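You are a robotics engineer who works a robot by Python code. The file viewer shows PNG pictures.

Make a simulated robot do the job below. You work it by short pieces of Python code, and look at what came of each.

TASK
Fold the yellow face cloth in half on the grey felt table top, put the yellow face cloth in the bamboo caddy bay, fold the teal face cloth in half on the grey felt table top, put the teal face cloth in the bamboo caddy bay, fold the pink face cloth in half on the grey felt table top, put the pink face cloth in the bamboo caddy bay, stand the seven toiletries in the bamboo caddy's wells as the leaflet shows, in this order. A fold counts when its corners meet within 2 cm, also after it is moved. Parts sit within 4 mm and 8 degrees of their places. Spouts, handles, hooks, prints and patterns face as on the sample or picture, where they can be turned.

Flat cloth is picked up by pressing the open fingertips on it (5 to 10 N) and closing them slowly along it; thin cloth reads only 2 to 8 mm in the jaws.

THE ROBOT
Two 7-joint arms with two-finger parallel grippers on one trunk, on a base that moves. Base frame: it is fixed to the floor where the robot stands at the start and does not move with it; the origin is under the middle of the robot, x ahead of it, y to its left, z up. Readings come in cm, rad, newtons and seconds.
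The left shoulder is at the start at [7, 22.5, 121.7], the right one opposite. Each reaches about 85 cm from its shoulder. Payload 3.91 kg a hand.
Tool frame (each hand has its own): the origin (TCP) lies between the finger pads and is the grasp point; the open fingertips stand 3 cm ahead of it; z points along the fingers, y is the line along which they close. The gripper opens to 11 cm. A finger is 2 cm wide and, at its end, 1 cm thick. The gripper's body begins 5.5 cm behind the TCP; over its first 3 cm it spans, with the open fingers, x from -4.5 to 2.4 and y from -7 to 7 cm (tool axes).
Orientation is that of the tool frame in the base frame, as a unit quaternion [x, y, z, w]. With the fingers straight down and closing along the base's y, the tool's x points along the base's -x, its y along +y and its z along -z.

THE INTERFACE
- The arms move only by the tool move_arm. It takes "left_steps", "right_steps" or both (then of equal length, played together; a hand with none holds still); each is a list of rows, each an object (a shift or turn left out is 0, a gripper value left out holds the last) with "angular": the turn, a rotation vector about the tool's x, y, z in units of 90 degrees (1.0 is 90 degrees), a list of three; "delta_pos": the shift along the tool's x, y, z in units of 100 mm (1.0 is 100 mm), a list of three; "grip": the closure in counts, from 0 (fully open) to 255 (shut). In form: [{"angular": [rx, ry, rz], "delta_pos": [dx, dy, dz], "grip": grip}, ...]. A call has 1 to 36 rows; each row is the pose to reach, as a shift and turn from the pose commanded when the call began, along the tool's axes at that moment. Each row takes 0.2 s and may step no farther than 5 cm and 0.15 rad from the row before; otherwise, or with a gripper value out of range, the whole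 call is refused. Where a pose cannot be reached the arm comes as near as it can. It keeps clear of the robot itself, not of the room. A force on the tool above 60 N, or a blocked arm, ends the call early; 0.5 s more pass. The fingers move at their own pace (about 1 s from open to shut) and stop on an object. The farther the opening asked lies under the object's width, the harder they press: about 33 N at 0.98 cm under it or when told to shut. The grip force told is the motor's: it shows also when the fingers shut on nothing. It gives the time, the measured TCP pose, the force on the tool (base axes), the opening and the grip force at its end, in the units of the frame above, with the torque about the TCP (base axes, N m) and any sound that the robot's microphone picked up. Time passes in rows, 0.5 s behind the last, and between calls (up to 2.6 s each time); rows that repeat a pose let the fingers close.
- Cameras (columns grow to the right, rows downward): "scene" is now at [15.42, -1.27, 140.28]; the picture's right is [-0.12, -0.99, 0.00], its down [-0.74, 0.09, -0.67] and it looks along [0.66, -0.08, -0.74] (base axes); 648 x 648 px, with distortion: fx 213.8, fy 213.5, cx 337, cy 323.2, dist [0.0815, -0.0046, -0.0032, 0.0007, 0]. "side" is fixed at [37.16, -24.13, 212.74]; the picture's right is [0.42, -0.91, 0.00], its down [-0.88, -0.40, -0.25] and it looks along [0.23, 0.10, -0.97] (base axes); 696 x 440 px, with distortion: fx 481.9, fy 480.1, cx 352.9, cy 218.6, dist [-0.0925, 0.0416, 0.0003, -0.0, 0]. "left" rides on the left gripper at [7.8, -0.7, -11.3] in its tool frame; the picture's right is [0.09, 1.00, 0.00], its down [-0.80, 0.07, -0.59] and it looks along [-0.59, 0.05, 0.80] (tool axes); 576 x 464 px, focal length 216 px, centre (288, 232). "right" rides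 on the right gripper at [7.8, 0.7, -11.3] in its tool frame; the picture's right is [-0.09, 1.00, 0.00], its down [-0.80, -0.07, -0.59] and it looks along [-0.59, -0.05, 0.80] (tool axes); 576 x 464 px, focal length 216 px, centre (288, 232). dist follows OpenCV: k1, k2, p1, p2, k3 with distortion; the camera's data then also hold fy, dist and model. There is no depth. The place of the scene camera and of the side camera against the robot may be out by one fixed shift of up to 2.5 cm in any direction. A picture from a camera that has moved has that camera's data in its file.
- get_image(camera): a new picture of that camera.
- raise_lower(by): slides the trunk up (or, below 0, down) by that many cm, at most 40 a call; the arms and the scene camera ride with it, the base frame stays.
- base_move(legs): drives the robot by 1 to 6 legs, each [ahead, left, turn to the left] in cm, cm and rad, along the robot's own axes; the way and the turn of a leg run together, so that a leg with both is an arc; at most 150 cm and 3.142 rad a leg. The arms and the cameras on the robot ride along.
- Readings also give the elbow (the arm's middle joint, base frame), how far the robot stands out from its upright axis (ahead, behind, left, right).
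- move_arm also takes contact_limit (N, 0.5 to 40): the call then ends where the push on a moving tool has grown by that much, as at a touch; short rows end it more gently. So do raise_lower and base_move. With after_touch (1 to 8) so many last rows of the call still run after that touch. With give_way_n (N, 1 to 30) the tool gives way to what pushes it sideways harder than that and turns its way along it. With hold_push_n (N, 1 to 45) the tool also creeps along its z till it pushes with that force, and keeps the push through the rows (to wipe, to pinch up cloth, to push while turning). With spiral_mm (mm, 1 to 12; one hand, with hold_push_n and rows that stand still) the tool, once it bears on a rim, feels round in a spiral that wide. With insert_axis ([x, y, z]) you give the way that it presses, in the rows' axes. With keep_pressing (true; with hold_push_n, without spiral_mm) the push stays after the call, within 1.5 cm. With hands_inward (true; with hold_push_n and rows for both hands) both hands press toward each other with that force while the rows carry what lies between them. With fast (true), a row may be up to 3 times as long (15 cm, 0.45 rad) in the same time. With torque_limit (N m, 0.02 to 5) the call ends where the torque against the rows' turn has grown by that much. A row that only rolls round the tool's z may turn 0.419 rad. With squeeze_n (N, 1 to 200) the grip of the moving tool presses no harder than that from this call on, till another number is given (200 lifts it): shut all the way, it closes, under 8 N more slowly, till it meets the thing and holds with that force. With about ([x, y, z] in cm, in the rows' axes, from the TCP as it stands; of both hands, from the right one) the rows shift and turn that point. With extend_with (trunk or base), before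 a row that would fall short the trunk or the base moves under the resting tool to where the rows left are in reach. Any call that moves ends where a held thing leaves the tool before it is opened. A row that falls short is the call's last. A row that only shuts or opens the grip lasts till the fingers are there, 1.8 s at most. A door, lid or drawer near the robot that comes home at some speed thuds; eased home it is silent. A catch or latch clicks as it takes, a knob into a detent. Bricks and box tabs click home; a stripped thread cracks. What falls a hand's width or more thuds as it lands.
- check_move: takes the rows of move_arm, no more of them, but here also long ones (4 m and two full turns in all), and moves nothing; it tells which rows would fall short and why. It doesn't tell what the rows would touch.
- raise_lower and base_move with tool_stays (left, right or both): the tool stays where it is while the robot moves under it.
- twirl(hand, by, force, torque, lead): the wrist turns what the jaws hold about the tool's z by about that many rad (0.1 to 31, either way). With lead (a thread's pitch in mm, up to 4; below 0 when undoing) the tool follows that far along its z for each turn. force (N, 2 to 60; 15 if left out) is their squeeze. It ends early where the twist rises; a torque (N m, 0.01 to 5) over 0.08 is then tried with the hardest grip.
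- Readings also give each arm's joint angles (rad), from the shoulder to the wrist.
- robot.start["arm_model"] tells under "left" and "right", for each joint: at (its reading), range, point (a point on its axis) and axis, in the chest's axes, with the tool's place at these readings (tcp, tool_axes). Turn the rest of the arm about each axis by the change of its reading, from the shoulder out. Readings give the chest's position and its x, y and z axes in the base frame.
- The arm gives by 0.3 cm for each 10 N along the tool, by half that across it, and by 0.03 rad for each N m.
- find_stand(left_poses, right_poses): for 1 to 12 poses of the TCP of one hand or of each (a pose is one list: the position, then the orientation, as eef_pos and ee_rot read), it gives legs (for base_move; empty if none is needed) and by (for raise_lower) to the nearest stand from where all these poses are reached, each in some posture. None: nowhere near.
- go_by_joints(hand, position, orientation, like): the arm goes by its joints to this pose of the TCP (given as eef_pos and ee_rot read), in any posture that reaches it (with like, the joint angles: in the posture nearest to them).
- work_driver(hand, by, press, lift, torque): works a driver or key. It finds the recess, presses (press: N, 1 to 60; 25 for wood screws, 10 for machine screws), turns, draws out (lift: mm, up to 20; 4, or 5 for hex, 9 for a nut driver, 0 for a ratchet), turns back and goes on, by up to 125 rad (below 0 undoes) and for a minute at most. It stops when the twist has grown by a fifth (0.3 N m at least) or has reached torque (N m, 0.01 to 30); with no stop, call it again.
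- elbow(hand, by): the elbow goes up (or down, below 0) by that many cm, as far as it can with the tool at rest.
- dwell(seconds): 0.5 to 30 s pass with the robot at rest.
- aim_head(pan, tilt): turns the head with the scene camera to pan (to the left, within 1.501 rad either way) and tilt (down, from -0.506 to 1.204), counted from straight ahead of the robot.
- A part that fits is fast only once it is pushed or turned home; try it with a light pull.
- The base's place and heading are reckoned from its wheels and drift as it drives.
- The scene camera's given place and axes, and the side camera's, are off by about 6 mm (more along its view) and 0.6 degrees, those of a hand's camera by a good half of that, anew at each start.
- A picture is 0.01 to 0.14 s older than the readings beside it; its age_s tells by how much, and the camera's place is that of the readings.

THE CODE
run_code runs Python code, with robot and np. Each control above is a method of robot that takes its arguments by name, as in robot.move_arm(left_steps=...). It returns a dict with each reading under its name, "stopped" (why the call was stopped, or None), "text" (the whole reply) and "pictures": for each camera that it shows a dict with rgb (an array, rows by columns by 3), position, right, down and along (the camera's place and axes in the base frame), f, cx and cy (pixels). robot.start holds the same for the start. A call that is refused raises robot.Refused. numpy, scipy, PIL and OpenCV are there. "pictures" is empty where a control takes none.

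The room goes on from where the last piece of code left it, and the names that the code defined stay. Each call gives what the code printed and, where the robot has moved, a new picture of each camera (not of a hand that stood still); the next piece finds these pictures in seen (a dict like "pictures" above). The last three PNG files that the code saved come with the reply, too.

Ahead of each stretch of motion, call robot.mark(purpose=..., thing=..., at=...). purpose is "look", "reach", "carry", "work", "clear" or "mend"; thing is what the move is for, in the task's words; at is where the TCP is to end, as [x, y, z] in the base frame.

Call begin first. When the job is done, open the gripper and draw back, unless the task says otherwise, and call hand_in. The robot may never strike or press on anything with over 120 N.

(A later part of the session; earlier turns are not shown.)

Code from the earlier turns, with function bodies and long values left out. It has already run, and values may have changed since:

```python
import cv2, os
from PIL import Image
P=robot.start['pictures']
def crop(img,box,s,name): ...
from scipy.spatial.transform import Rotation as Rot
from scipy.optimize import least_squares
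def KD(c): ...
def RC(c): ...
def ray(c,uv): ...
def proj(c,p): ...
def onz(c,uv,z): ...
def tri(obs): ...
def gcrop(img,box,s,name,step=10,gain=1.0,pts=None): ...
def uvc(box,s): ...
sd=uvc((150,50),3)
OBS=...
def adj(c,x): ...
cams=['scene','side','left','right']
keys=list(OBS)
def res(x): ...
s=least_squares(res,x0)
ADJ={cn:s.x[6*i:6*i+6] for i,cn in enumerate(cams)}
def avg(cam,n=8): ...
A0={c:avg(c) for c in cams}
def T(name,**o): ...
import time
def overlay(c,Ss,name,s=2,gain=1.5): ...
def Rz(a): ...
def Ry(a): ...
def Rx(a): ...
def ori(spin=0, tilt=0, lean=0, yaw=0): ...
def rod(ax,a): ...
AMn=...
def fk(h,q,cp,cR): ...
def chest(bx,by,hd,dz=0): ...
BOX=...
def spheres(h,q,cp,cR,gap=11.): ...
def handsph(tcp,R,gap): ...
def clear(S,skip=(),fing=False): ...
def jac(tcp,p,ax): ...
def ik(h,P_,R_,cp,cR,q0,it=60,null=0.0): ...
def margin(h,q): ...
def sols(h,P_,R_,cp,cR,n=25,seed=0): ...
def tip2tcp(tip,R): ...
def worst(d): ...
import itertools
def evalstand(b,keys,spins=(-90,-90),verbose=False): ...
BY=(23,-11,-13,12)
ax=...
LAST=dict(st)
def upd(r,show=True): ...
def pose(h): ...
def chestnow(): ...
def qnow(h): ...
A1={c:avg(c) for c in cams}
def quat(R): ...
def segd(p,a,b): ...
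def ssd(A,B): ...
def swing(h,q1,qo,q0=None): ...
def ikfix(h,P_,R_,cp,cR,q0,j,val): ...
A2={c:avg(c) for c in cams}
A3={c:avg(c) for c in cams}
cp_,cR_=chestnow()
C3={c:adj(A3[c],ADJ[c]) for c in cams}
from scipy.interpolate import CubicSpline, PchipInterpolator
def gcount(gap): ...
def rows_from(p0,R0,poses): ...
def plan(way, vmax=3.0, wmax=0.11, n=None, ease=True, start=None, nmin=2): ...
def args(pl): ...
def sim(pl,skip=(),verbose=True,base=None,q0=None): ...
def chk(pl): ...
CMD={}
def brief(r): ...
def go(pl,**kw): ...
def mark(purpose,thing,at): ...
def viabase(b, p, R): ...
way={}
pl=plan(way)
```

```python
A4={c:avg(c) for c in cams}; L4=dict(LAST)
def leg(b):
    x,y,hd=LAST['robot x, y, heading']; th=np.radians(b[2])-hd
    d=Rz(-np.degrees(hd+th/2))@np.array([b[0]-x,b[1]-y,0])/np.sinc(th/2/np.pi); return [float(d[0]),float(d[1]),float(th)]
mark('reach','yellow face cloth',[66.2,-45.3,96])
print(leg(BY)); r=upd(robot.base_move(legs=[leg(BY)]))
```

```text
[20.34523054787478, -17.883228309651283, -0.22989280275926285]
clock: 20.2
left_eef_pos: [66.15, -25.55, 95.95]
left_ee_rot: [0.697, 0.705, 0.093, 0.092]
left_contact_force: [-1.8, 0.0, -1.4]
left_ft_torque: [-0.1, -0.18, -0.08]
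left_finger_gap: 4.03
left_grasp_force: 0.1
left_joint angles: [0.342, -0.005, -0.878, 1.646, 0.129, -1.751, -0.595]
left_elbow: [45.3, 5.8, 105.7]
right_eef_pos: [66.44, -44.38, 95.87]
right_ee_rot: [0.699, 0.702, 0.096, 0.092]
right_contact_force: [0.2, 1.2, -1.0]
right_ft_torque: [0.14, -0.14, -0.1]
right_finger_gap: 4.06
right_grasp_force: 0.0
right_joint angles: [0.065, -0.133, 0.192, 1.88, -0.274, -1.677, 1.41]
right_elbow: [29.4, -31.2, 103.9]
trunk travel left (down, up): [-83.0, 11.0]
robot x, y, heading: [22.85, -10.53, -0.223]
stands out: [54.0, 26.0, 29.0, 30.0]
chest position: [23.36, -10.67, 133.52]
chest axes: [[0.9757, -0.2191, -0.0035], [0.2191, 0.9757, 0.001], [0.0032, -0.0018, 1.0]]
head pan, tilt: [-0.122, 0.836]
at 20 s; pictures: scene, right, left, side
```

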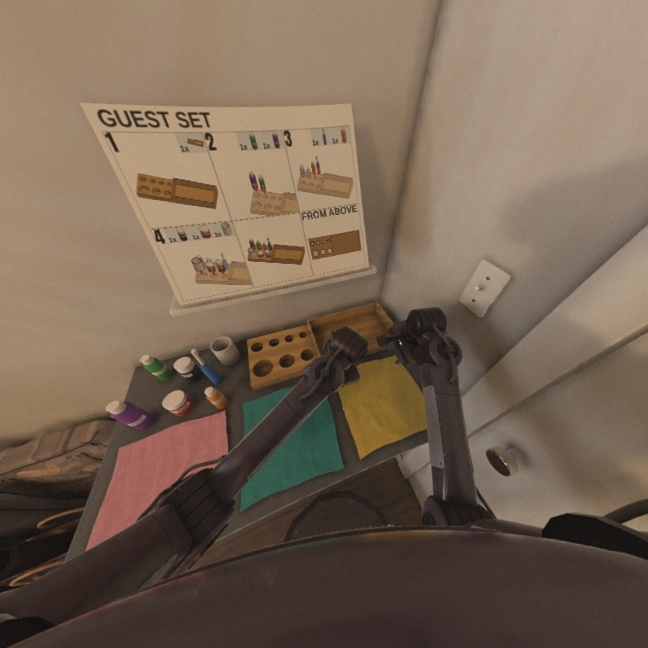

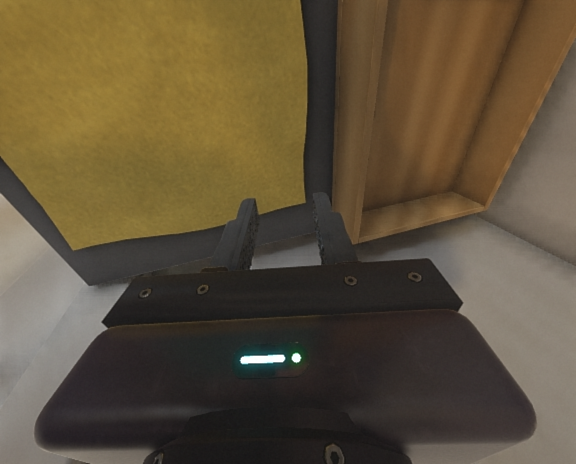

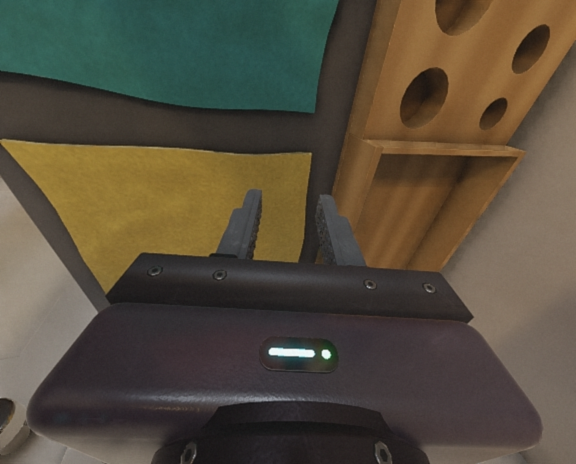

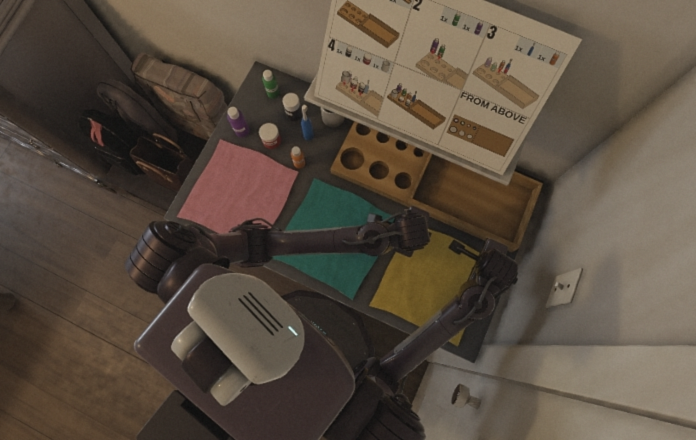

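```python
A5={c:avg(c) for c in cams}; L5=dict(LAST)
def tiles(items,name,r=14,s=9,cols=5,gain=1.3):
    # items: (label,img,uv)
    ts=[]
    for lab,img,uv in items:
        u,v=int(round(uv[0])),int(round(uv[1])); pad=cv2.copyMakeBorder(img,r+1,r+1,r+1,r+1,cv2.BORDER_CONSTANT)
        t=pad[v+1:v+2*r+2,u+1:u+2*r+2]; t=np.clip(cv2.resize(t,None,fx=s,fy=s,interpolation=cv2.INTER_CUBIC)*float(gain),0,255).astype(np.uint8)
        c=(int((uv[0]-u+r+.5)*s),int((uv[1]-v+r+.5)*s)); cv2.drawMarker(t,c,(255,0,0),cv2.MARKER_CROSS,9,1)
        cv2.putText(t,lab,(3,14),0,.5,(255,255,255),1); ts.append(cv2.copyMakeBorder(t,1,1,1,1,cv2.BORDER_CONSTANT))
    while len(ts)%cols: ts.append(np.zeros_like(ts[0]))
    Image.fromarray(np.vstack([np.hstack(ts[i:i+cols]) for i in range(0,len(ts),cols)])).save(name)
def cmask(img,col):
    f=img.astype(float)+1; R_,G,B=f[...,0],f[...,1],f[...,2]
    if col=='y': return (R_+G)/2-B*1.12
    if col=='t': return G-R_*.95
    if col=='p': return R_-G*1.1
def corner(img,uv,col,r=9):
    # sub-pixel corner of a coloured cloth: intersect the two edges found around the guess
    m=cv2.GaussianBlur(cmask(img,col),(0,0),.6); uv=np.array(uv,float)
    for it in range(4):
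        th=np.radians(np.arange(0,360,1.)); E=[[],[]]
        for rr in np.linspace(3,r,7):
            v=cv2.remap(m.astype(np.float32),(uv[0]+rr*np.cos(th))[None].astype(np.float32),(uv[1]+rr*np.sin(th))[None].astype(np.float32),cv2.INTER_LINEAR)[0]
            if rr==3: vv=cv2.remap(m.astype(np.float32),(uv[0]+r*np.cos(th))[None].astype(np.float32),(uv[1]+r*np.sin(th))[None].astype(np.float32),cv2.INTER_LINEAR)[0]; lev=(np.percentile(vv,93)+np.percentile(vv,35))/2
            k=np.argmax(v)
            if v[k]<lev: continue
            v=np.roll(v,180-k); t2=np.roll(th,180-k)
            hi=180+np.argmax(v[180:]<lev); lo=180-np.argmax(v[:181][::-1]<lev)
            for e,i in zip(E,(lo,hi)): e.append(uv+rr*np.array([np.cos(t2[i]),np.sin(t2[i])]))
        if len(E[0])<3: return None
        A_=[];b_=[]
        for e in E:
            e=np.array(e); c=e.mean(0); n=np.linalg.svd(e-c)[2][1]; A_.append(n); b_.append(n@c)
        new=np.linalg.solve(np.array(A_),np.array(b_))
        if np.linalg.norm(new-uv)>12: return None
        uv=new
    return uv
VIEWS={'0':(A0,0),'1':(A1,1),'2':(A2,1),'3':(A3,1),'4':(A4,1),'5':(A5,2)}
G={('0','left'):dict(pFL=(345,207),pFR=(238.5,200),pNR=(230,61.5),pNL=(381,75.5),tFR=(103,187),tNR=(44,35),tNL=(209,61),yFL=(87,187),yNL=(17,35.5)),
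('0','right'):dict(pFL=(540,265),pNR=(472,171.5),tNR=(310,182),tNL=(451,175.5),yNR=(153,197),yNL=(285,187)),
('1','left'):dict(pFL=(306,166),pFR=(204,159),pNR=(193,26),pNL=(323,38),tFL=(189,157),tFR=(90,146),tNL=(176,25),yFL=(75,145)),
('1','right'):dict(yNR=(130,156),yNL=(243,146),yFL=(257,238),tNR=(261,143),tNL=(379,136),tFR=(271,236),tFL=(360,232),pNR=(395,132),pNL=(524,119),pFL=(472,224)),
('2','left'):dict(pNR=(18,157),pFR=(246,162),tNL=(37,192),tFL=(245,185)),
('3','right'):dict(tNR=(64,231),tFR=(248,172),yNL=(93,257),yFL=(254,189)),
('4','left'):dict(pNR=(234,99),pFR=(432,165),tNL=(230,141),tFL=(410,196)),
('4','right'):dict(tNR=(173,217),tFR=(371,221),yNL=(183,250),yFL=(366,242)),
('5','left'):dict(tFR=(315,112),yFL=(312,153)),
('5','right'):dict(yFR=(304,203),yNR=(72,251)),
('0','side'):{k:o['side'] for k,o in OBS.items() if k[0]!='T'}|dict(yFR=sd(1031,626)),
('0','scene'):{k:o['scene'] for k,o in OBS.items() if k[0]!='T'},
('5','scene'):dict(pFL=(119,447),pFR=(225,411),tFL=(242,403),tNL=(239,512),tNR=(344,467),yNL=(359,459)),
}
O2=[]; items=[]
for (v,cn),d in G.items():
    for k,uv in d.items():
        img=VIEWS[v][0][cn]['rgb']; c=corner(img,uv,k[0],r=8 if cn in('side','scene') else 10)
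        if c is None or np.linalg.norm(c-uv)>3: print('skip',v,cn,k,c,uv); continue
        O2.append((v,cn,k,c))
        if v in '245': items.append((v+cn+k,img,c))
tiles(items,'a.png',cols=6,r=11); print(len(O2))
```

```text
skip 0 left pFR None (238.5, 200)
skip 1 left pFR [214.45 160.63] (204, 159)
skip 1 right yNL [239.45 144.6 ] (243, 146)
skip 2 left pFR [247.56 153.  ] (246, 162)
78
at 20 s; pictures: a.png
```

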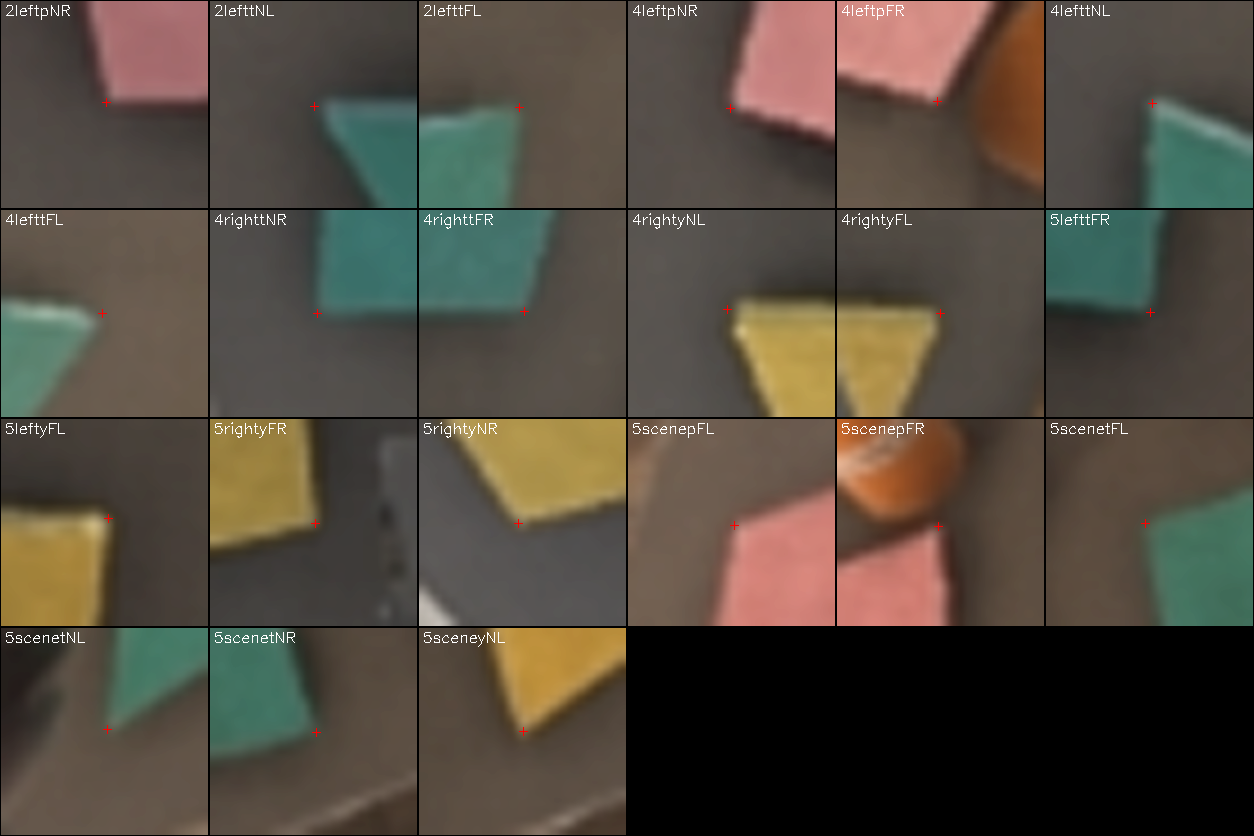

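```python
def mount(c,x):
    c=dict(c); R=RC(c); R2=Rot.from_rotvec(x[3:6]).as_matrix()@R
    c['position']=np.array(c['position'])+R.T@x[:3]; c['right'],c['down'],c['along']=R2; return c
def drift(c,d,at=(20,0,0)):
    # told frame -> room frame
    c=dict(c); M=Rz(np.degrees(d[2])); at=np.array(at,float)
    c['position']=M@(np.array(c['position'])-at)+at+[d[0],d[1],0]
    for a_ in('right','down','along'): c[a_]=M@np.array(c[a_])
    return c
def bundle(O,init,nst,prior=None,extra=None):
    keys=sorted({o[2] for o in O}); vs=sorted({(o[0],o[1]) for o in O}); n0=24+3*nst; n1=n0+6*len(vs)
    def camof(x,v,cn):
        i=cams.index(cn); j=vs.index((v,cn)); c=mount(VIEWS[v][0][cn],x[6*i:6*i+6]+x[n0+6*j:n0+6*j+6]); s_=VIEWS[v][1]
        return c if cn=='side' else drift(c,x[24+3*s_:27+3*s_])
    by={k:[o for o in O if (o[0],o[1])==k] for k in vs}
    def f(x):
        r=[]; X=x[n1:].reshape(-1,3)
        for (v,cn),oo in by.items():
            c=camof(x,v,cn); r+=list((np.atleast_2d(proj(c,X[[keys.index(o[2]) for o in oo]]))-np.array([o[3] for o in oo])).ravel()/.5)
        for i in range(4): r+=list(x[6*i:6*i+3]/(1.2 if i<2 else .25))+list(x[6*i+3:6*i+6]/(.008 if i<2 else .005))
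        D=x[24:n0].reshape(-1,3); r+=list(D[0]/1e-3)+list((np.diff(D,axis=0)/[.5,.5,.008]).ravel())
        E=x[n0:n1].reshape(-1,6); r+=list((E/[.06,.06,.06,.002,.002,.002]).ravel())
        if extra: r+=extra(dict(zip(keys,X)))
        return np.array(r)
    x0=np.r_[np.zeros(n1),np.concatenate([init[k] for k in keys])]
    s=least_squares(f,x0,loss='soft_l1',x_scale='jac'); x=s.x
    print('cost',round(s.cost,1),'n',len(O))
    return {cn:x[6*i:6*i+6] for i,cn in enumerate(cams)},x[24:n0].reshape(-1,3),dict(zip(keys,x[n1:].reshape(-1,3))),lambda v,cn:camof(x,v,cn)
init={k:s.x[24+3*j:27+3*j] for j,k in enumerate(keys)} if False else {k:tri([(P[c],uv) for c,uv in OBS[k].items()])[0] for k in OBS}
init['yFR']=np.array([72,-49.7,84.3])
MT,DR,PT,camof=bundle(O2,init,3)
for k,v in MT.items(): print(k,v[:3],np.degrees(v[3:]))
print(DR[:,:2],np.degrees(DR[:,2]))
for k,v in PT.items(): print(k,v)
def told(p,d=None):
    d=DR[-1] if d is None else d; at=np.array([20,0,0.]); return Rz(-np.degrees(d[2]))@(np.array(p,float)-at-[d[0],d[1],0])+at
for k in('yFL','yFR','yNL','yNR'): print(k,'told',told(PT[k]))
```

```text
cost 15.6 n 78
scene [0.06 1.35 0.31] [-0.08  0.53 -0.17]
side [-0.22  0.58  1.3 ] [ 0.18 -0.01 -0.01]
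left [0.02 0.08 0.02] [-0.15  0.26  0.1 ]
right [ 0.3  -0.16 -0.04] [-0.25  0.05 -0.2 ]
[[ 0.   -0.  ]
 [ 0.11  0.17]
 [ 0.37 -0.02]] [ 0.    0.03 -0.26]
pFL [71.89 33.91 84.65]
pFR [72.1   8.86 84.76]
pNL [46.39 33.77 84.7 ]
pNR [46.83  8.7  84.67]
tFL [72.39  4.23 84.7 ]
tFR [ 71.45 -20.77  84.78]
tNL [47.07  5.41 84.71]
tNR [ 46.18 -19.59  84.7 ]
yFL [ 71.8  -24.44  84.87]
yFR [ 71.82 -49.38  84.56]
yNL [ 46.51 -24.05  84.46]
yNR [ 46.43 -49.17  84.51]
yFL told [ 71.54 -24.19  84.87]
yFR told [ 71.67 -49.13  84.56]
yNL told [ 46.25 -23.91  84.46]
yNR told [ 46.28 -49.03  84.51]
at 20 s; pictures: none, as the robot has not moved
```

```python
ZT=84.4
for k in ('table',): BOX[k][1][2]=ZT
def rect(c,x0,x1,y0,y1,z,ppc=20):
    xs=np.arange(x1,x0,-1/ppc); ys=np.arange(y1,y0,-1/ppc); X,Y=np.meshgrid(xs,ys,indexing='ij')
    pts=np.c_[X.ravel(),Y.ravel(),np.full(X.size,z)]; q=(pts-c['position'])@RC(c).T
    K,D=KD(c); zz=np.maximum(q[:,2],1e-3); a_=q[:,0]/zz; b_=q[:,1]/zz; r2=a_*a_+b_*b_; f=1+D[0]*r2+D[1]*r2*r2+D[4]*r2**3
    u=K[0,0]*(a_*f+2*D[2]*a_*b_+D[3]*(r2+2*a_*a_))+K[0,2]; v=K[1,1]*(b_*f+D[2]*(r2+2*b_*b_)+2*D[3]*a_*b_)+K[1,2]
    return cv2.remap(c['rgb'],u.reshape(X.shape).astype(np.float32),v.reshape(X.shape).astype(np.float32),cv2.INTER_CUBIC),xs,ys
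def edge(c,col,x0,x1,y0,y1,axis):
    im,xs,ys=rect(c,x0,x1,y0,y1,84.7); m=cmask(im,col); 
    if axis==1: m=m.T
    lo=np.median(np.minimum(m[:5].mean(0),m[-5:].mean(0))); a_=m[:6].mean(0); b_=m[-6:].mean(0)
    lev=(a_+b_)/2; fr=((m>lev)==(a_>b_)).sum(0)/20
    return (ys,x1-fr) if axis==0 else (xs,y1-fr)
import matplotlib; matplotlib.use('Agg'); import matplotlib.pyplot as plt
fig,ax=plt.subplots(4,1,figsize=(12,11))
ax[0].plot(*edge(camof('5','right'),'y',70.5,74,-49,-30,0)); ax[0].set_title('yellow far')
ax[1].plot(*edge(camof('5','left'),'t',52,71,-22.3,-18.5,1)); ax[1].set_title('teal right')
ax[2].plot(*edge(camof('4','left'),'p',47.5,71.5,7,10.5,1)); ax[2].set_title('pink right')
ax[3].plot(*edge(camof('4','right'),'t',70,74.5,-20,0,0)); ax[3].set_title('teal far')
for a_ in ax: a_.grid()
plt.savefig('a.png')
```

```text
Traceback (most recent call last):
  File "code27", line 16, in <module>
    import matplotlib; matplotlib.use('Agg'); import matplotlib.pyplot as plt
    ^^^^^^^^^^^^^^^^^
ModuleNotFoundError: No module named 'matplotlib'
at 20 s; pictures: none, as the robot has not moved
```

```python
def plot(curves,name):
    out=[]
    for lab,(a_,b_) in curves:
        im=np.full((260,1300,3),255,np.uint8); X=(a_-a_.min())*48+40; Y=130-(b_-np.median(b_))*150
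        for t in range(int(np.ceil(a_.min())),int(a_.max())+1):
            x=int((t-a_.min())*48+40); cv2.line(im,(x,0),(x,260),(225,225,225)); cv2.putText(im,str(t),(x-8,255),0,.35,(0,0,0))
        cv2.polylines(im,[np.c_[X,np.clip(Y,0,259)].astype(np.int32)],False,(0,0,200)); cv2.putText(im,lab+' med %.2f'%np.median(b_),(5,15),0,.5,(0,0,0)); out.append(im)
    Image.fromarray(np.vstack(out)).save(name)
plot([('yellow far',edge(camof('5','right'),'y',70.5,74,-49,-30,0)),('teal right',edge(camof('5','left'),'t',52,71,-22.3,-18.5,1)),('pink right',edge(camof('4','left'),'p',47.5,71.5,7,10.5,1)),('teal far',edge(camof('4','right'),'t',70,74.5,-20,0,0))],'a.png')
```

```text
at 20 s; pictures: a.png
```

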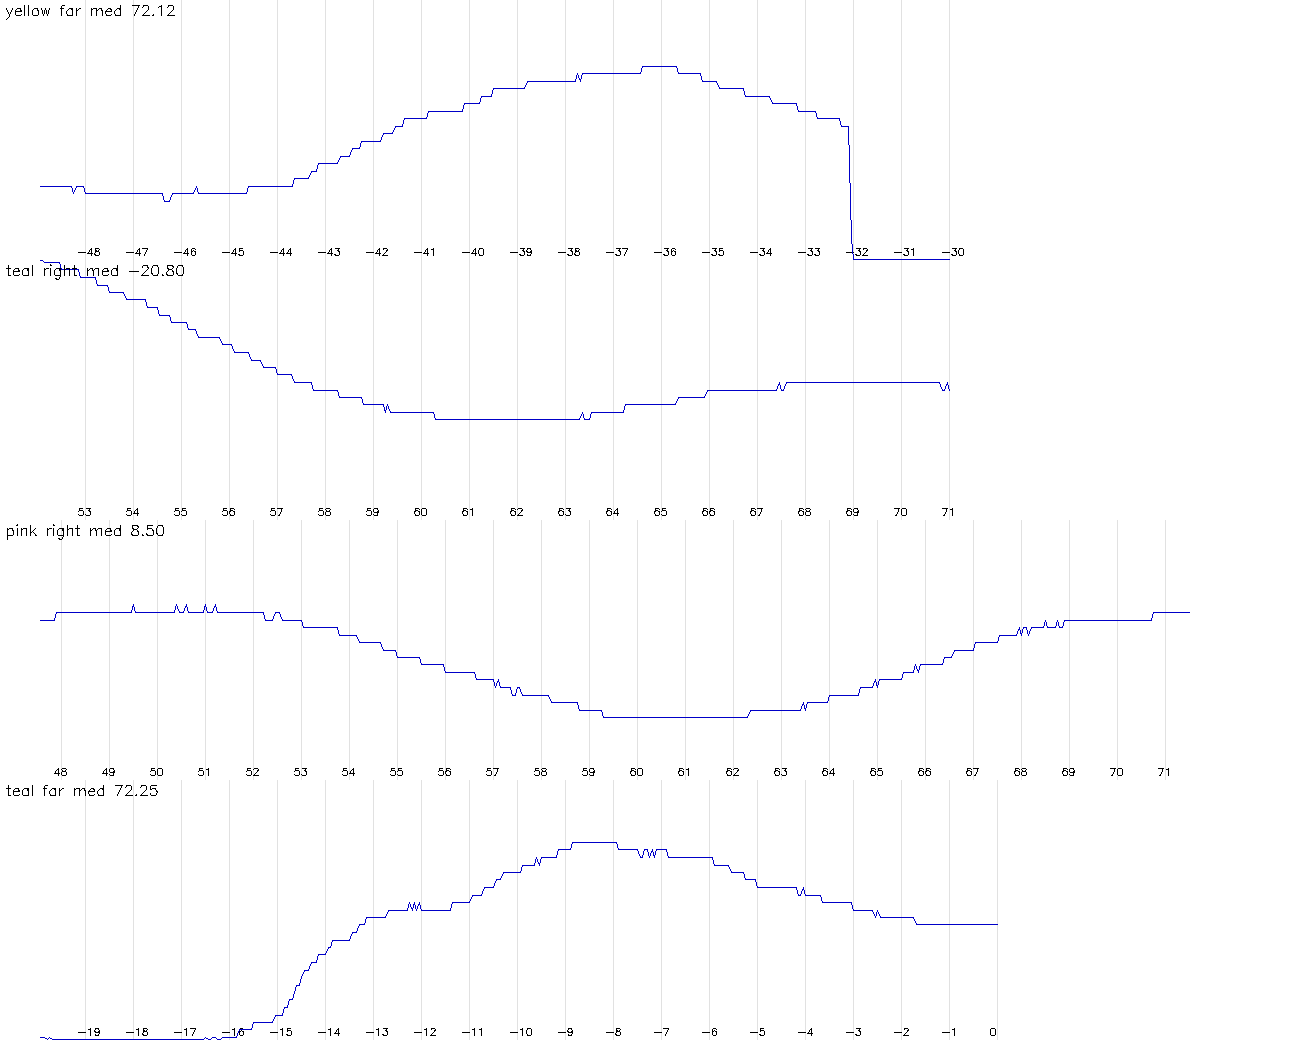

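```python
V=ori(-90,0,0)
way={'left':[(tip2tcp([68.65,-25.7,85.4],V),V,5.5)],'right':[(tip2tcp([68.65,-47.5,85.4],V),V,5.5)]}
pl=plan(way,vmax=2.0); sim(pl); chk(pl)
mark('reach','yellow face cloth',way['right'][0][0]); r=go(pl)
```

```text
left 7 rows; ik err 0.0 margin 0.2 q [ 0.32 -0.21 -0.58  1.28  0.09 -1.66 -0.84] [('f:bayN', 2.7), ('f:bayL', 3.3), ('f:block', 3.6), ('bayN', 4.6)]
right 7 rows; ik err 0.0 margin 0.29 q [ 0.26  0.01  0.1   1.44 -0.1  -1.7   1.35] [('f:bayN', 2.7), ('switch', 3.7), ('bayN', 4.6), ('bayR', 5.0)]
arms apart 4.1
check: left hand would fall short: row 5, 6, 7 (row 5: the arm would meet the robot's body; short by 1.9 cm and 0.07 rad; another posture of the arm reaches the last pose; with extend_with the robot looks for a place from which the rows are in reach)
t 22.3 stopped: None
  left tcp [ 67.59 -25.7   91.58] tip [ 67.92 -25.7   88.6 ] F [-1.2  1.  -0.3] gap 5.23 gf 0.1 q [ 0.3  -0.12 -0.7   1.46  0.09 -1.69 -0.72] elb [43.5, 2.9, 105.7]
  right tcp [ 68.22 -46.89  89.8 ] tip [ 68.38 -46.88  86.8 ] F [-0.2  1.9 -0.5] gap 5.25 gf 0.1 q [ 0.22 -0.02  0.15  1.53 -0.23 -1.7   1.43] elb [33.1, -35.5, 104.7]
  > left hand out of reach, approached as far as the arm can: row 5 (row 5: the arm would meet the robot's body; short by 1.9 cm and 0.07 rad)
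  > left joints allow a turn about the tool's z of: [0.0, -0.349]
  > right joints allow a turn about the tool's z of: [2.793, -1.396]
at 22 s; pictures: scene, right, left, side
```

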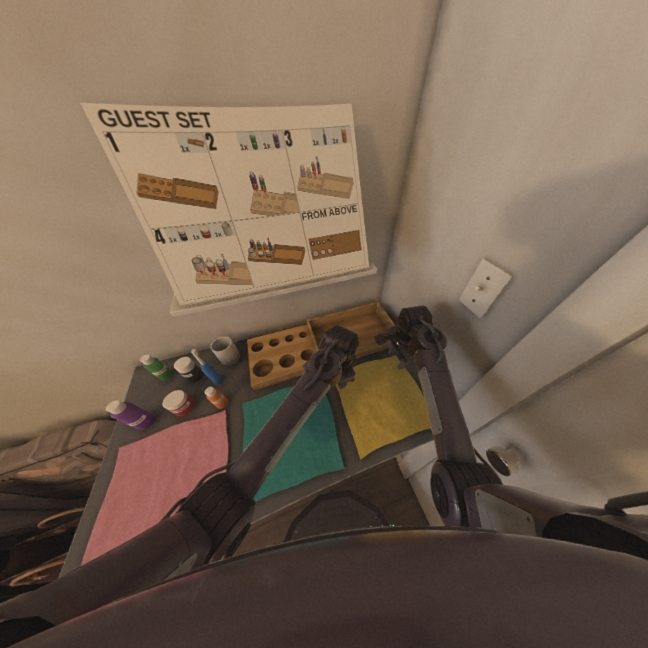

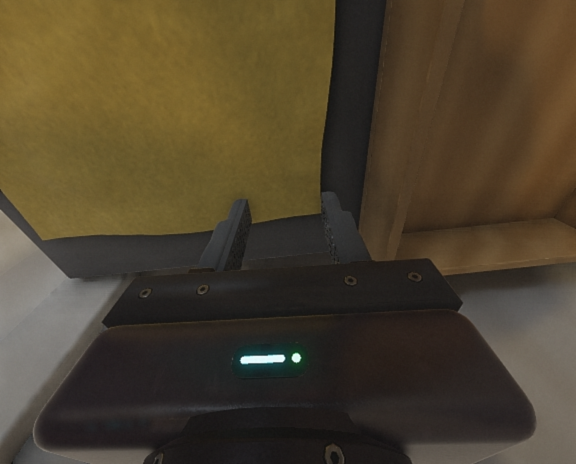

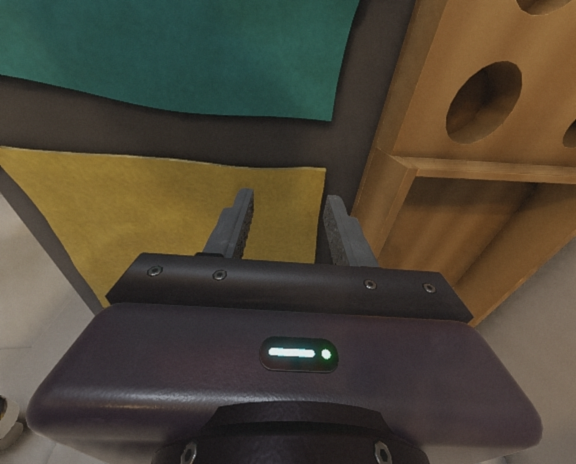

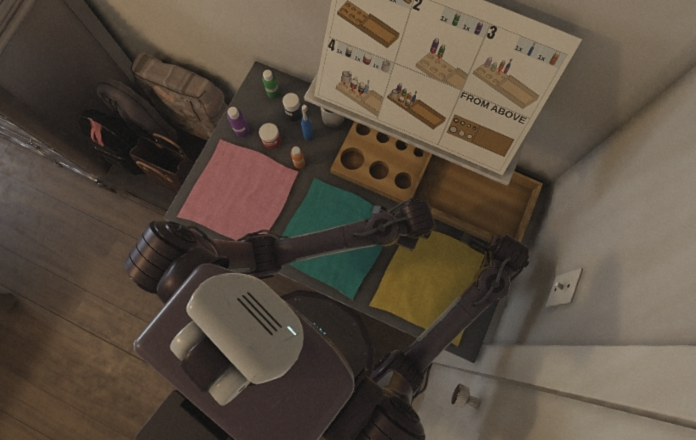

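```python
for h in AMn: AMn[h]['rng'][1,0]=-.14
def ok(pl):
    t=robot.check_move(**args(pl))['text']; return t.startswith('every row'),t
def go(pl,force=False,**kw):
    o,t=ok(pl)
    if not o and not force: print('NOT MOVED:',t); return None
    r=upd(robot.move_arm(**args(pl),**kw),False); brief(r)
    for h,v in pl.items(): CMD[h]=(v[2][-1][0],v[2][-1][1])
    return r
for ln in(2,4,6,8):
    R=ori(-90,0,ln)
    way={'left':[(tip2tcp([68.65,-25.7,85.4],R),R,5.5),(tip2tcp([68.65,-25.7,84.2],R),R,5.5)]}
    pl=plan(way,vmax=1.5); sim(pl); print(ln,ok(pl))
```

```text
left 6 rows; ik err 2.27 margin 0.02 q [ 0.66 -0.12 -0.64  0.94 -1.42 -1.25  0.66] [('f:bayN', 2.6), ('f:bayL', 3.1), ('f:block', 3.3), ('bayN', 3.4)]
arms apart 6.5
2 (False, "left hand would fall short: row 1, 2, 3, 4, 5, 6 (row 1: the arm would meet the robot's body; short by 0.4 cm and 0.017 rad; another posture of the arm reaches the last pose; with extend_with the robot looks for a place from which the rows are in reach)")
left 6 rows; ik err 2.3 margin 0.02 q [ 0.6  -0.11 -0.58  1.   -1.39 -1.28  0.59] [('f:bayN', 2.6), ('f:bayL', 3.0), ('f:block', 3.3), ('bayN', 3.3)]
arms apart 6.5
4 (False, "left hand would fall short: row 1, 2, 3, 4, 5, 6 (row 1: the arm would meet the robot's body; short by 0.4 cm and 0.017 rad; another posture of the arm reaches the last pose; with extend_with the robot looks for a place from which the rows are in reach)")
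left 6 rows; ik err 2.25 margin 0.02 q [ 0.59 -0.09 -0.58  1.04 -1.37 -1.24  0.57] [('f:bayN', 2.6), ('f:bayL', 2.9), ('f:block', 3.2), ('bayN', 3.3)]
arms apart 6.6
6 (False, "left hand would fall short: row 1, 2, 3, 4, 5, 6 (row 1: the arm would meet the robot's body; short by 0.4 cm and 0.035 rad; another posture of the arm reaches the last pose; with extend_with the robot looks for a place from which the rows are in reach)")
left 6 rows; ik err 2.33 margin 0.02 q [ 0.52 -0.1  -0.51  1.09 -1.32 -1.29  0.47] [('f:bayN', 2.6), ('f:bayL', 2.9), ('f:block', 3.1), ('bayN', 3.2)]
arms apart 6.7
8 (False, "left hand would fall short: row 1, 2, 3, 4, 5, 6 (row 1: the arm would meet the robot's body; short by 0.4 cm and 0.035 rad; another posture of the arm reaches the last pose; with extend_with the robot looks for a place from which the rows are in reach)")
at 22 s; pictures: scene, side
```

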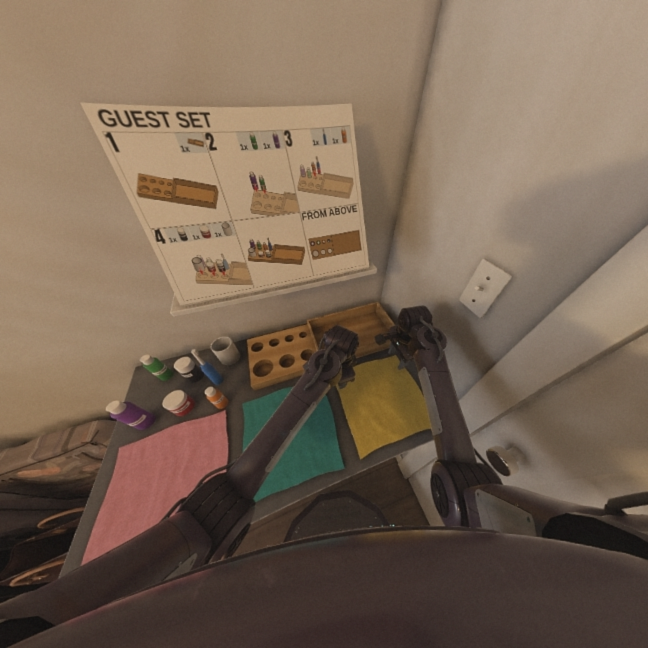

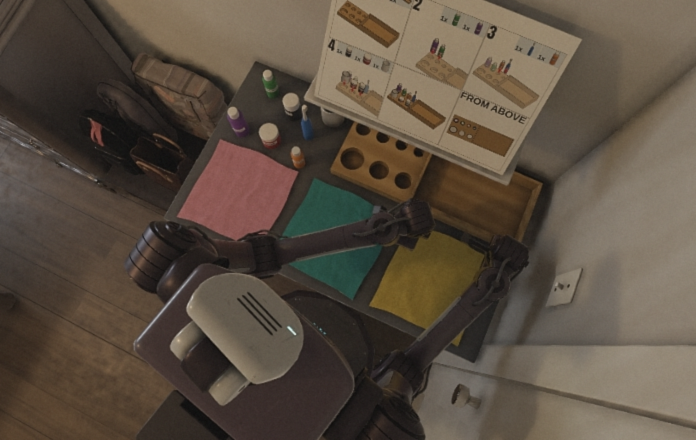

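```python
for h in AMn: AMn[h]['rng'][1,0]=-.40143
p0,R0=pose('left'); cp_,cR_=chestnow()
def probe(h,lab,p,R):
    p0,R0=pose(h); t=robot.check_move(**{h+'_steps':rows_from(p0,R0,[(p,R,None)])})['text']
    off=p0-fk(h,qnow(h),cp_,cR_)[0]; q,e=ik(h,p-off,R,cp_,cR_,qnow(h)); o='right' if h=='left' else 'left'
    print(lab,q,round(ssd(spheres(h,q,cp_,cR_,5),spheres(o,qnow(o),cp_,cR_,5)),1),t[:130])
for lab,d in(('+x',[2,0,0]),('-x',[-2,0,0]),('+y',[0,2,0]),('-y',[0,-2,0]),('-z',[0,0,-2]),('+z',[0,0,2])): probe('left',lab,p0+d,R0)
for lab,M in(('lean+',Rx(-5)),('lean-',Rx(5)),('tilt+',Ry(-5)),('tilt-',Ry(5))): probe('left',lab,p0,M@R0)
for ln in(0,4,8,12,16):
    R=ori(-90,0,ln); probe('left','goal%d'%ln,tip2tcp([68.65,-25.7,84.4],R),R)
```

```text
+x [ 0.34 -0.14 -0.66  1.4   0.07 -1.68 -0.75] 6.3 left hand would fall short: row 1 (row 1: the arm would meet the robot's body; short by 2.0 cm and 0.0 rad; another posture of the
-x [ 0.26 -0.1  -0.74  1.51  0.1  -1.71 -0.69] 6.3 every row is in reach
+y [ 0.26 -0.09 -0.67  1.52  0.08 -1.71 -0.74] 8.3 every row is in reach
-y [ 0.34 -0.17 -0.72  1.39  0.09 -1.68 -0.7 ] 4.3 left hand would fall short: row 1 (row 1: the arm would meet the robot's body; short by 2.0 cm and 0.0 rad; another posture of the
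-z [ 0.29 -0.12 -0.7   1.41  0.09 -1.64 -0.72] 6.3 every row is in reach
+z [ 0.31 -0.13 -0.7   1.5   0.09 -1.75 -0.72] 6.0 every row is in reach
lean+ [ 0.23 -0.13 -0.63  1.51  0.07 -1.64 -0.77] 7.0 every row is in reach
lean- [ 0.36 -0.12 -0.76  1.4   0.09 -1.75 -0.69] 5.4 every row is in reach
tilt+ [ 0.31 -0.06 -0.79  1.5   0.11 -1.65 -0.66] 6.3 every row is in reach
tilt- [ 0.3  -0.18 -0.62  1.41  0.07 -1.74 -0.77] 6.3 left hand would fall short: row 1 (row 1: the arm would meet the robot's body; short by 0.0 cm and 0.087 rad; another posture of t
goal0 [ 0.32 -0.21 -0.57  1.26  0.06 -1.63 -0.8 ] 6.2 left hand would fall short: row 1 (row 1: the arm would meet the robot's body; short by 4.3 cm and 0.105 rad; another posture of t
goal4 [ 0.26 -0.21 -0.51  1.31  0.04 -1.6  -0.85] 7.4 left hand would fall short: row 1 (row 1: the arm would meet the robot's body; short by 4.3 cm and 0.14 rad; another posture of th
goal8 [ 0.22 -0.23 -0.45  1.35  0.03 -1.56 -0.89] 8.6 left hand would fall short: row 1 (row 1: the arm would meet the robot's body; short by 4.4 cm and 0.175 rad; another posture of t
goal12 [ 0.17 -0.25 -0.38  1.39  0.   -1.52 -0.94] 9.7 left hand would fall short: row 1 (row 1: the arm would meet the robot's body; short by 4.4 cm and 0.244 rad; another posture of t
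goal16 [ 0.12 -0.29 -0.3   1.43 -0.03 -1.49 -0.99] 10.6 left hand would fall short: row 1 (row 1: the arm would meet the robot's body; short by 4.5 cm and 0.314 rad; another posture of t
at 22 s; pictures: scene, side
```

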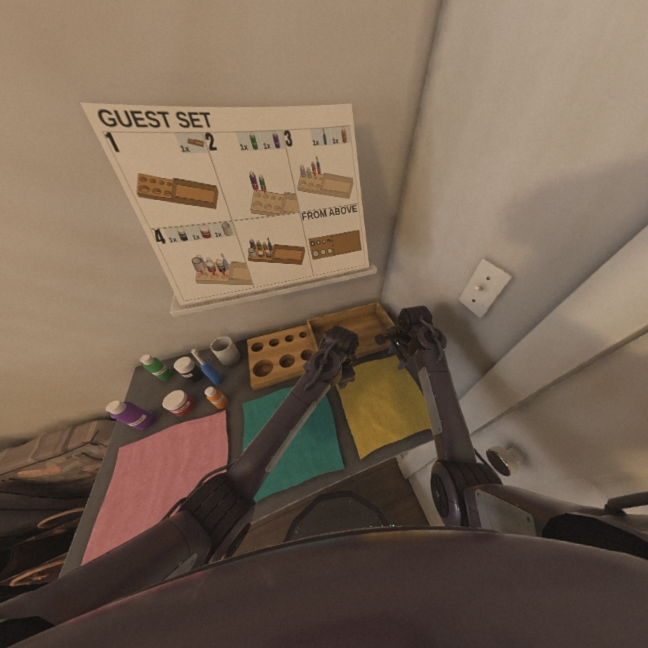

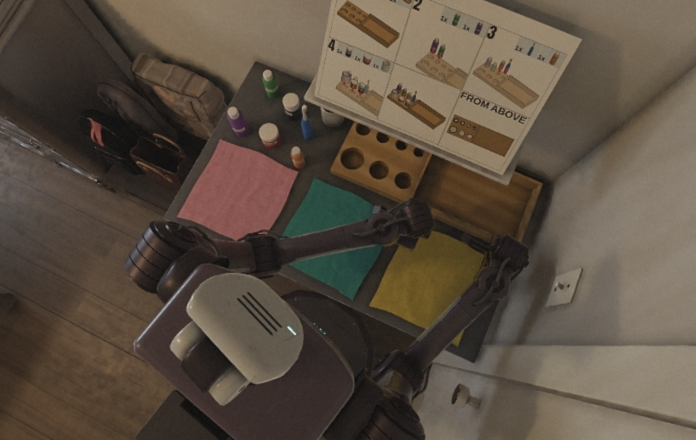

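```python
KY={h:[([68.65,y,84.4],0,0),([61,y,92],10,0),([54,y,85],20,0),([49,y,85],20,l),([61,y,84.4],0,0),([78,y-1,101],45,0),([89,y-1,86],30,0)] for h,y,l in(('left',-25.7,0),('right',-47.5,8))}
def evalstand(b,keys,verbose=False,q0=None,spin=None):
    cp_,cR_=chest(*b); sc_=[]
    for h in keys:
        q=(q0 or {'left':np.array([.3,-.1,-.6,1.4,.05,-1.65,-.75]),'right':np.array([.22,0,.1,1.5,-.05,-1.65,1.3])})[h].copy()
        for tip,tl,ln in keys[h]:
            R=ori(-90 if spin is None else spin[h],tl,ln); q,e=ikfix(h,tip2tcp(tip,R),R,cp_,cR_,q,4,0.)
            S=spheres(h,q,cp_,cR_,3)
            cl=clear(S,skip=('bayN','bayL','bayR','bayF','table','block')); cl2=clear(S[S[:,4]<2])
            sc_.append(min(margin(h,q)*20,(q[1]+.13)*50,min(cl2.values())*.7,(q[3]-.35)*14)-e*5)
            if verbose: print(h,tip,tl,q,round(e,2),fk(h,q,cp_,cR_)[2][3],worst(cl),worst(cl2))
    return min(sc_)
t0=time.time(); out=[]
for b in itertools.product((23,26,28),(-8,-11,-14),(-13,-19,-25),(9,12,15)):
    out.append((round(float(evalstand(b,KY)),2),b))
out.sort(reverse=True); print(time.time()-t0)
for o in out[:12]: print(o)
evalstand(out[0][1],KY,verbose=True)
```

```text
10.62432336807251
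(-10.93, (23, -14, -19, 9))
(-11.24, (23, -14, -25, 9))
(-12.39, (23, -14, -25, 12))
(-12.54, (26, -14, -25, 9))
(-12.56, (23, -14, -19, 12))
(-12.9, (23, -11, -19, 9))
(-12.98, (26, -14, -19, 9))
(-13.12, (23, -11, -25, 9))
(-13.22, (23, -14, -13, 9))
(-13.64, (28, -14, -25, 9))
(-13.77, (23, -8, -19, 9))
(-13.77, (23, -14, -25, 15))
left [68.65, -25.7, 84.4] 0 [ 0.19 -0.09 -0.43  1.54  0.   -1.75 -0.8 ] 0.0 [ 42.96  -0.78 101.79] ('shelf', 10.1) ('table', 10.5)
left [61, -25.7, 92] 10 [ 0.12  0.09 -0.74  1.95  0.   -1.9  -0.5 ] 0.0 [ 42.36   4.71 101.09] ('shelf', 16.3) ('table', 9.8)
left [54, -25.7, 85] 20 [ 0.25  0.34 -1.23  1.95  0.   -1.71 -0.01] 0.0 [ 47.02  10.27 102.82] ('orange', 21.2) ('table', 11.4)
left [49, -25.7, 85] 20 [ 0.29  0.33 -1.39  1.98  0.   -1.76  0.14] 0.0 [ 47.72   9.74 102.99] ('orange', 20.6) ('table', 11.6)
left [61, -25.7, 84.4] 0 [ 0.04 -0.02 -0.57  1.74  0.   -1.78 -0.66] 0.0 [ 39.04   2.38 100.79] ('shelf', 15.7) ('table', 10.3)
left [78, -26.7, 101] 45 [ 0.67  0.39 -1.06  1.85  0.   -1.68 -0.25] 0.0 [ 57.52   8.23 108.96] ('shelf', 4.7) ('shelf', 11.2)
left [89, -26.7, 86] 30 [ 0.59  0.09 -0.67  1.14  0.   -1.25 -0.62] 0.0 [ 54.49   0.62 106.65] ('shelf', 8.2) ('shelf', 8.5)
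right [68.65, -47.5, 84.4] 0 [ 0.32 -0.04 -0.11  1.4   0.   -1.72  1.36] 0.0 [ 33.57 -39.92 102.92] ('switch', 3.9) ('switch', 5.0)
right [61, -47.5, 92] 10 [ 0.01 -0.05 -0.03  1.97  0.   -1.83  1.26] 0.0 [ 25.26 -36.76 100.78] ('switch', 3.7) ('frame', 4.8)
right [54, -47.5, 85] 20 [-0.37 -0.28  0.16  2.12  0.   -1.41  0.96] 0.0 [ 16.82 -27.16 103.  ] ('frame', 3.3) ('frame', 5.9)
right [49, -47.5, 85] 20 [-0.62 -0.    0.02  2.25  0.   -1.26  1.2 ] 0.0 [  7.57 -32.36 104.99] ('knob', 1.3) ('knob', 7.9)
right [61, -47.5, 84.4] 0 [ 0.07 -0.01 -0.08  1.7   0.   -1.78  1.32] 0.0 [ 26.49 -38.57 100.94] ('switch', 3.9) ('frame', 5.4)
right [78, -48.5, 101] 45 [ 0.24 -0.35  0.15  1.82  0.   -1.31  1.03] 0.0 [ 33.73 -30.9  103.68] ('switch', 2.5) ('switch', 4.7)
right [89, -48.5, 86] 30 [ 0.69 -0.16  0.04  0.81  0.   -1.    1.27] 0.0 [ 43.27 -39.8  109.27] ('wallR', 4.2) ('switch', 5.1)
at 22 s; pictures: none, as the robot has not moved
```

```python
KY={h:[([68.65,y,84.4],0,0),([61,y,92],10,l/2),([54,y,85],20,l),([49,y,85],20,l),([61,y,84.4],0,0),([78,y-1,101],45,l*1.3),([89,y-1,86],30,l)] for h,y,l in(('left',-25.7,0),('right',-47.5,9))}
KY['left']=[(t,a_,l_*1) for (t,a_,_),(_,_,l_) in zip(KY['left'],KY['right'])]
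t0=time.time(); out=[]
for b in itertools.product((23,25,27),(-10.5,-13,-15),(-13,-17,-21,-25),(9,12)):
    out.append((round(float(evalstand(b,KY)),2),b))
out.sort(reverse=True); print(time.time()-t0)
for o in out[:12]: print(o)
evalstand(out[0][1],KY,verbose=True)
```

```text
8.48757553100586
(3.46, (27, -15, -17, 12))
(3.43, (27, -15, -21, 12))
(3.28, (27, -15, -21, 9))
(3.25, (27, -15, -17, 9))
(2.75, (25, -15, -17, 12))
(2.72, (25, -13, -21, 9))
(2.62, (25, -15, -21, 9))
(2.53, (25, -15, -17, 9))
(2.46, (25, -13, -21, 12))
(2.31, (25, -15, -21, 12))
(1.92, (23, -15, -17, 12))
(1.73, (23, -15, -17, 9))
left [68.65, -25.7, 84.4] 0 [ 0.1  -0.06 -0.52  1.57  0.   -1.69 -0.75] 0.0 [ 44.     0.56 104.1 ] ('shelf', 10.1) ('shelf', 12.5)
left [61, -25.7, 92] 10 [ 0.    0.17 -0.81  2.02  0.   -1.75 -0.44] 0.0 [ 42.84   7.66 103.87] ('shelf', 16.3) ('table', 12.6)
left [54, -25.7, 85] 20 [ 0.32  0.47 -1.45  1.99  0.   -1.48  0.23] 0.0 [ 52.31  13.08 107.47] ('orange', 18.7) ('table', 16.0)
left [49, -25.7, 85] 20 [ 0.42  0.42 -1.66  2.01  0.   -1.55  0.42] 0.0 [ 54.19  11.21 107.87] ('orange', 17.3) ('table', 16.1)
left [61, -25.7, 84.4] 0 [-0.04  0.03 -0.67  1.75  0.   -1.7  -0.6 ] 0.0 [ 40.66   3.98 103.61] ('shelf', 15.7) ('table', 12.6)
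left [78, -26.7, 101] 45 [ 0.63  0.51 -1.19  1.98  0.   -1.51  0.02] 0.0 [ 59.96  12.23 112.28] ('shelf', 4.8) ('shelf', 10.9)
left [89, -26.7, 86] 30 [ 0.4   0.12 -0.62  1.29  0.   -1.12 -0.61] 0.0 [ 53.69   2.87 106.81] ('shelf', 8.4) ('shelf', 8.7)
right [68.65, -47.5, 84.4] 0 [ 0.15 -0.01 -0.08  1.53  0.   -1.68  1.36] 0.0 [ 33.47 -39.87 104.34] ('switch', 3.9) ('switch', 4.9)
right [61, -47.5, 92] 10 [-0.19  0.05 -0.08  2.09  0.   -1.71  1.36] 0.0 [ 23.15 -38.85 103.89] ('frame', 4.8) ('frame', 5.9)
right [54, -47.5, 85] 20 [-0.62  0.17 -0.07  2.17  0.   -1.18  1.42] 0.0 [ 10.95 -38.86 108.35] ('frame', 4.9) ('frame', 7.2)
right [49, -47.5, 85] 20 [-0.8   0.01  0.04  2.26  0.   -1.08  1.24] 0.0 [  7.73 -33.04 111.38] ('knob', 1.4) ('knob', 8.6)
right [61, -47.5, 84.4] 0 [-0.1   0.   -0.04  1.8   0.   -1.7   1.31] 0.0 [ 26.25 -38.27 103.64] ('switch', 3.9) ('switch', 5.4)
right [78, -48.5, 101] 45 [ 0.    0.02 -0.11  1.98  0.   -1.17  1.31] 0.0 [ 29.15 -39.44 103.71] ('switch', 4.5) ('switch', 6.4)
right [89, -48.5, 86] 30 [ 0.48 -0.   -0.25  1.07  0.   -1.    1.49] 0.0 [ 42.21 -42.57 108.01] ('wallR', 5.6) ('frame', 6.2)
at 22 s; pictures: none, as the robot has not moved
```

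```python
BY=(26,-14.5,-18,12)
mark('reach','yellow face cloth',pose('right')[0])
r=upd(robot.base_move(legs=[leg(BY)],tool_stays='both'),False); brief(r); print(LAST['robot x, y, heading'],LAST['chest position'])
```

```text
t 24.4 stopped: None
  left tcp [ 67.64 -25.61  91.62] tip [ 67.97 -25.62  88.64] F [-1.6 -0.2 -0.2] gap 5.23 gf 0.1 q [ 0.12  0.04 -0.65  1.75  0.1  -1.74 -0.71] elb [44.7, 3.4, 103.9]
  right tcp [ 68.36 -46.76  89.84] tip [ 68.51 -46.76  86.84] F [-0.4  1.4 -0.6] gap 5.25 gf 0.1 q [ 0.15 -0.05 -0.03  1.61 -0.21 -1.71  1.5 ] elb [32.5, -38.4, 104.2]
[26.14, -14.25, -0.31] [26.55, -14.6, 133.52]
at 24 s; pictures: scene, side
```

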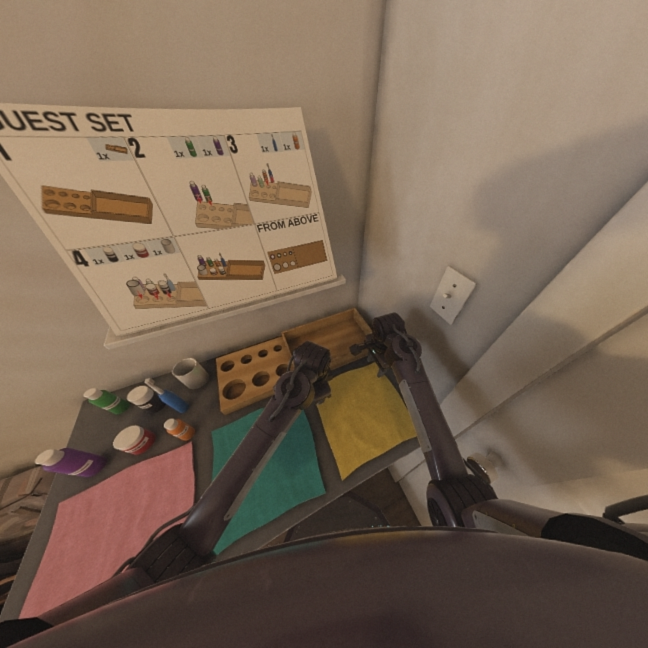

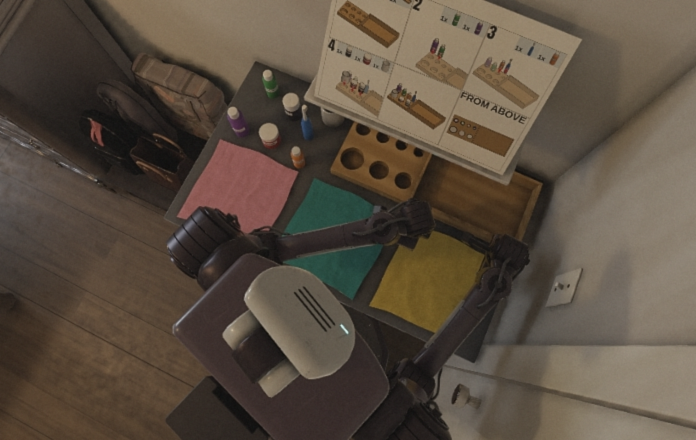

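```python
def cam(cn,n=6): return mount(avg(cn,n),MT[cn])
ZC=84.7
cl_,cr_=cam('left'),cam('right')
for lab,c,k in(('FL',cl_,'yFL'),('NL',cl_,'yNL'),('FR',cr_,'yFR'),('NR',cr_,'yNR')):
    g=proj(c,told(PT[k])); u=corner(c['rgb'],g,'y'); print(lab,g,u,None if u is None else onz(c,u,ZC),told(PT[k]))
Image.fromarray(np.hstack([cl_['rgb'],cr_['rgb']])).save('a.png')
A6={'scene':avg('scene',12)}; L6=dict(LAST)
gcrop(A6['scene']['rgb'],(160,135,330,240),7,'b.png',step=50,gain=1.3)
gcrop(A6['scene']['rgb'],(70,225,335,320),5,'c.png',step=50,gain=1.3)
```

```text
FL [325.75 168.23] [324.51 166.82] [ 71.46 -24.13  84.7 ] [ 71.54 -24.19  84.87]
Traceback (most recent call last):
  File "code35", line 6, in <module>
    g=proj(c,told(PT[k])); u=corner(c['rgb'],g,'y'); print(lab,g,u,None if u is None else onz(c,u,ZC),told(PT[k]))
                             ~~~~~~^^^^^^^^^^^^^^^^
  File "code25", line 35, in corner
    new=np.linalg.solve(np.array(A_),np.array(b_))
numpy.linalg.LinAlgError: Singular matrix
at 24 s; pictures: none, as the robot has not moved
```

```python
_corner=corner
def corner(*a,**k):
    try: return _corner(*a,**k)
    except Exception: return None
for lab,c,k in(('FL',cl_,'yFL'),('FR',cr_,'yFR'),('NR',cr_,'yNR')):
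    g=proj(c,told(PT[k])); u=corner(c['rgb'],g,'y'); print(lab,g,u,None if u is None else onz(c,u,ZC),told(PT[k]))
Image.fromarray(np.hstack([cl_['rgb'],cr_['rgb']])).save('a.png')
A6={'scene':avg('scene',12)}; L6=dict(LAST)
gcrop(A6['scene']['rgb'],(160,135,330,240),7,'b.png',step=50,gain=1.3)
gcrop(A6['scene']['rgb'],(70,225,335,320),5,'c.png',step=50,gain=1.3)
```

```text
FL [325.75 168.23] [324.51 166.82] [ 71.46 -24.13  84.7 ] [ 71.54 -24.19  84.87]
FR [320.02 213.22] [319.92 211.95] [ 71.64 -48.91  84.7 ] [ 71.67 -49.13  84.56]
NR [ 44.01 239.68] [ 42.79 239.12] [ 46.48 -48.84  84.7 ] [ 46.28 -49.03  84.51]
at 24 s; pictures: a.png, b.png, c.png
```

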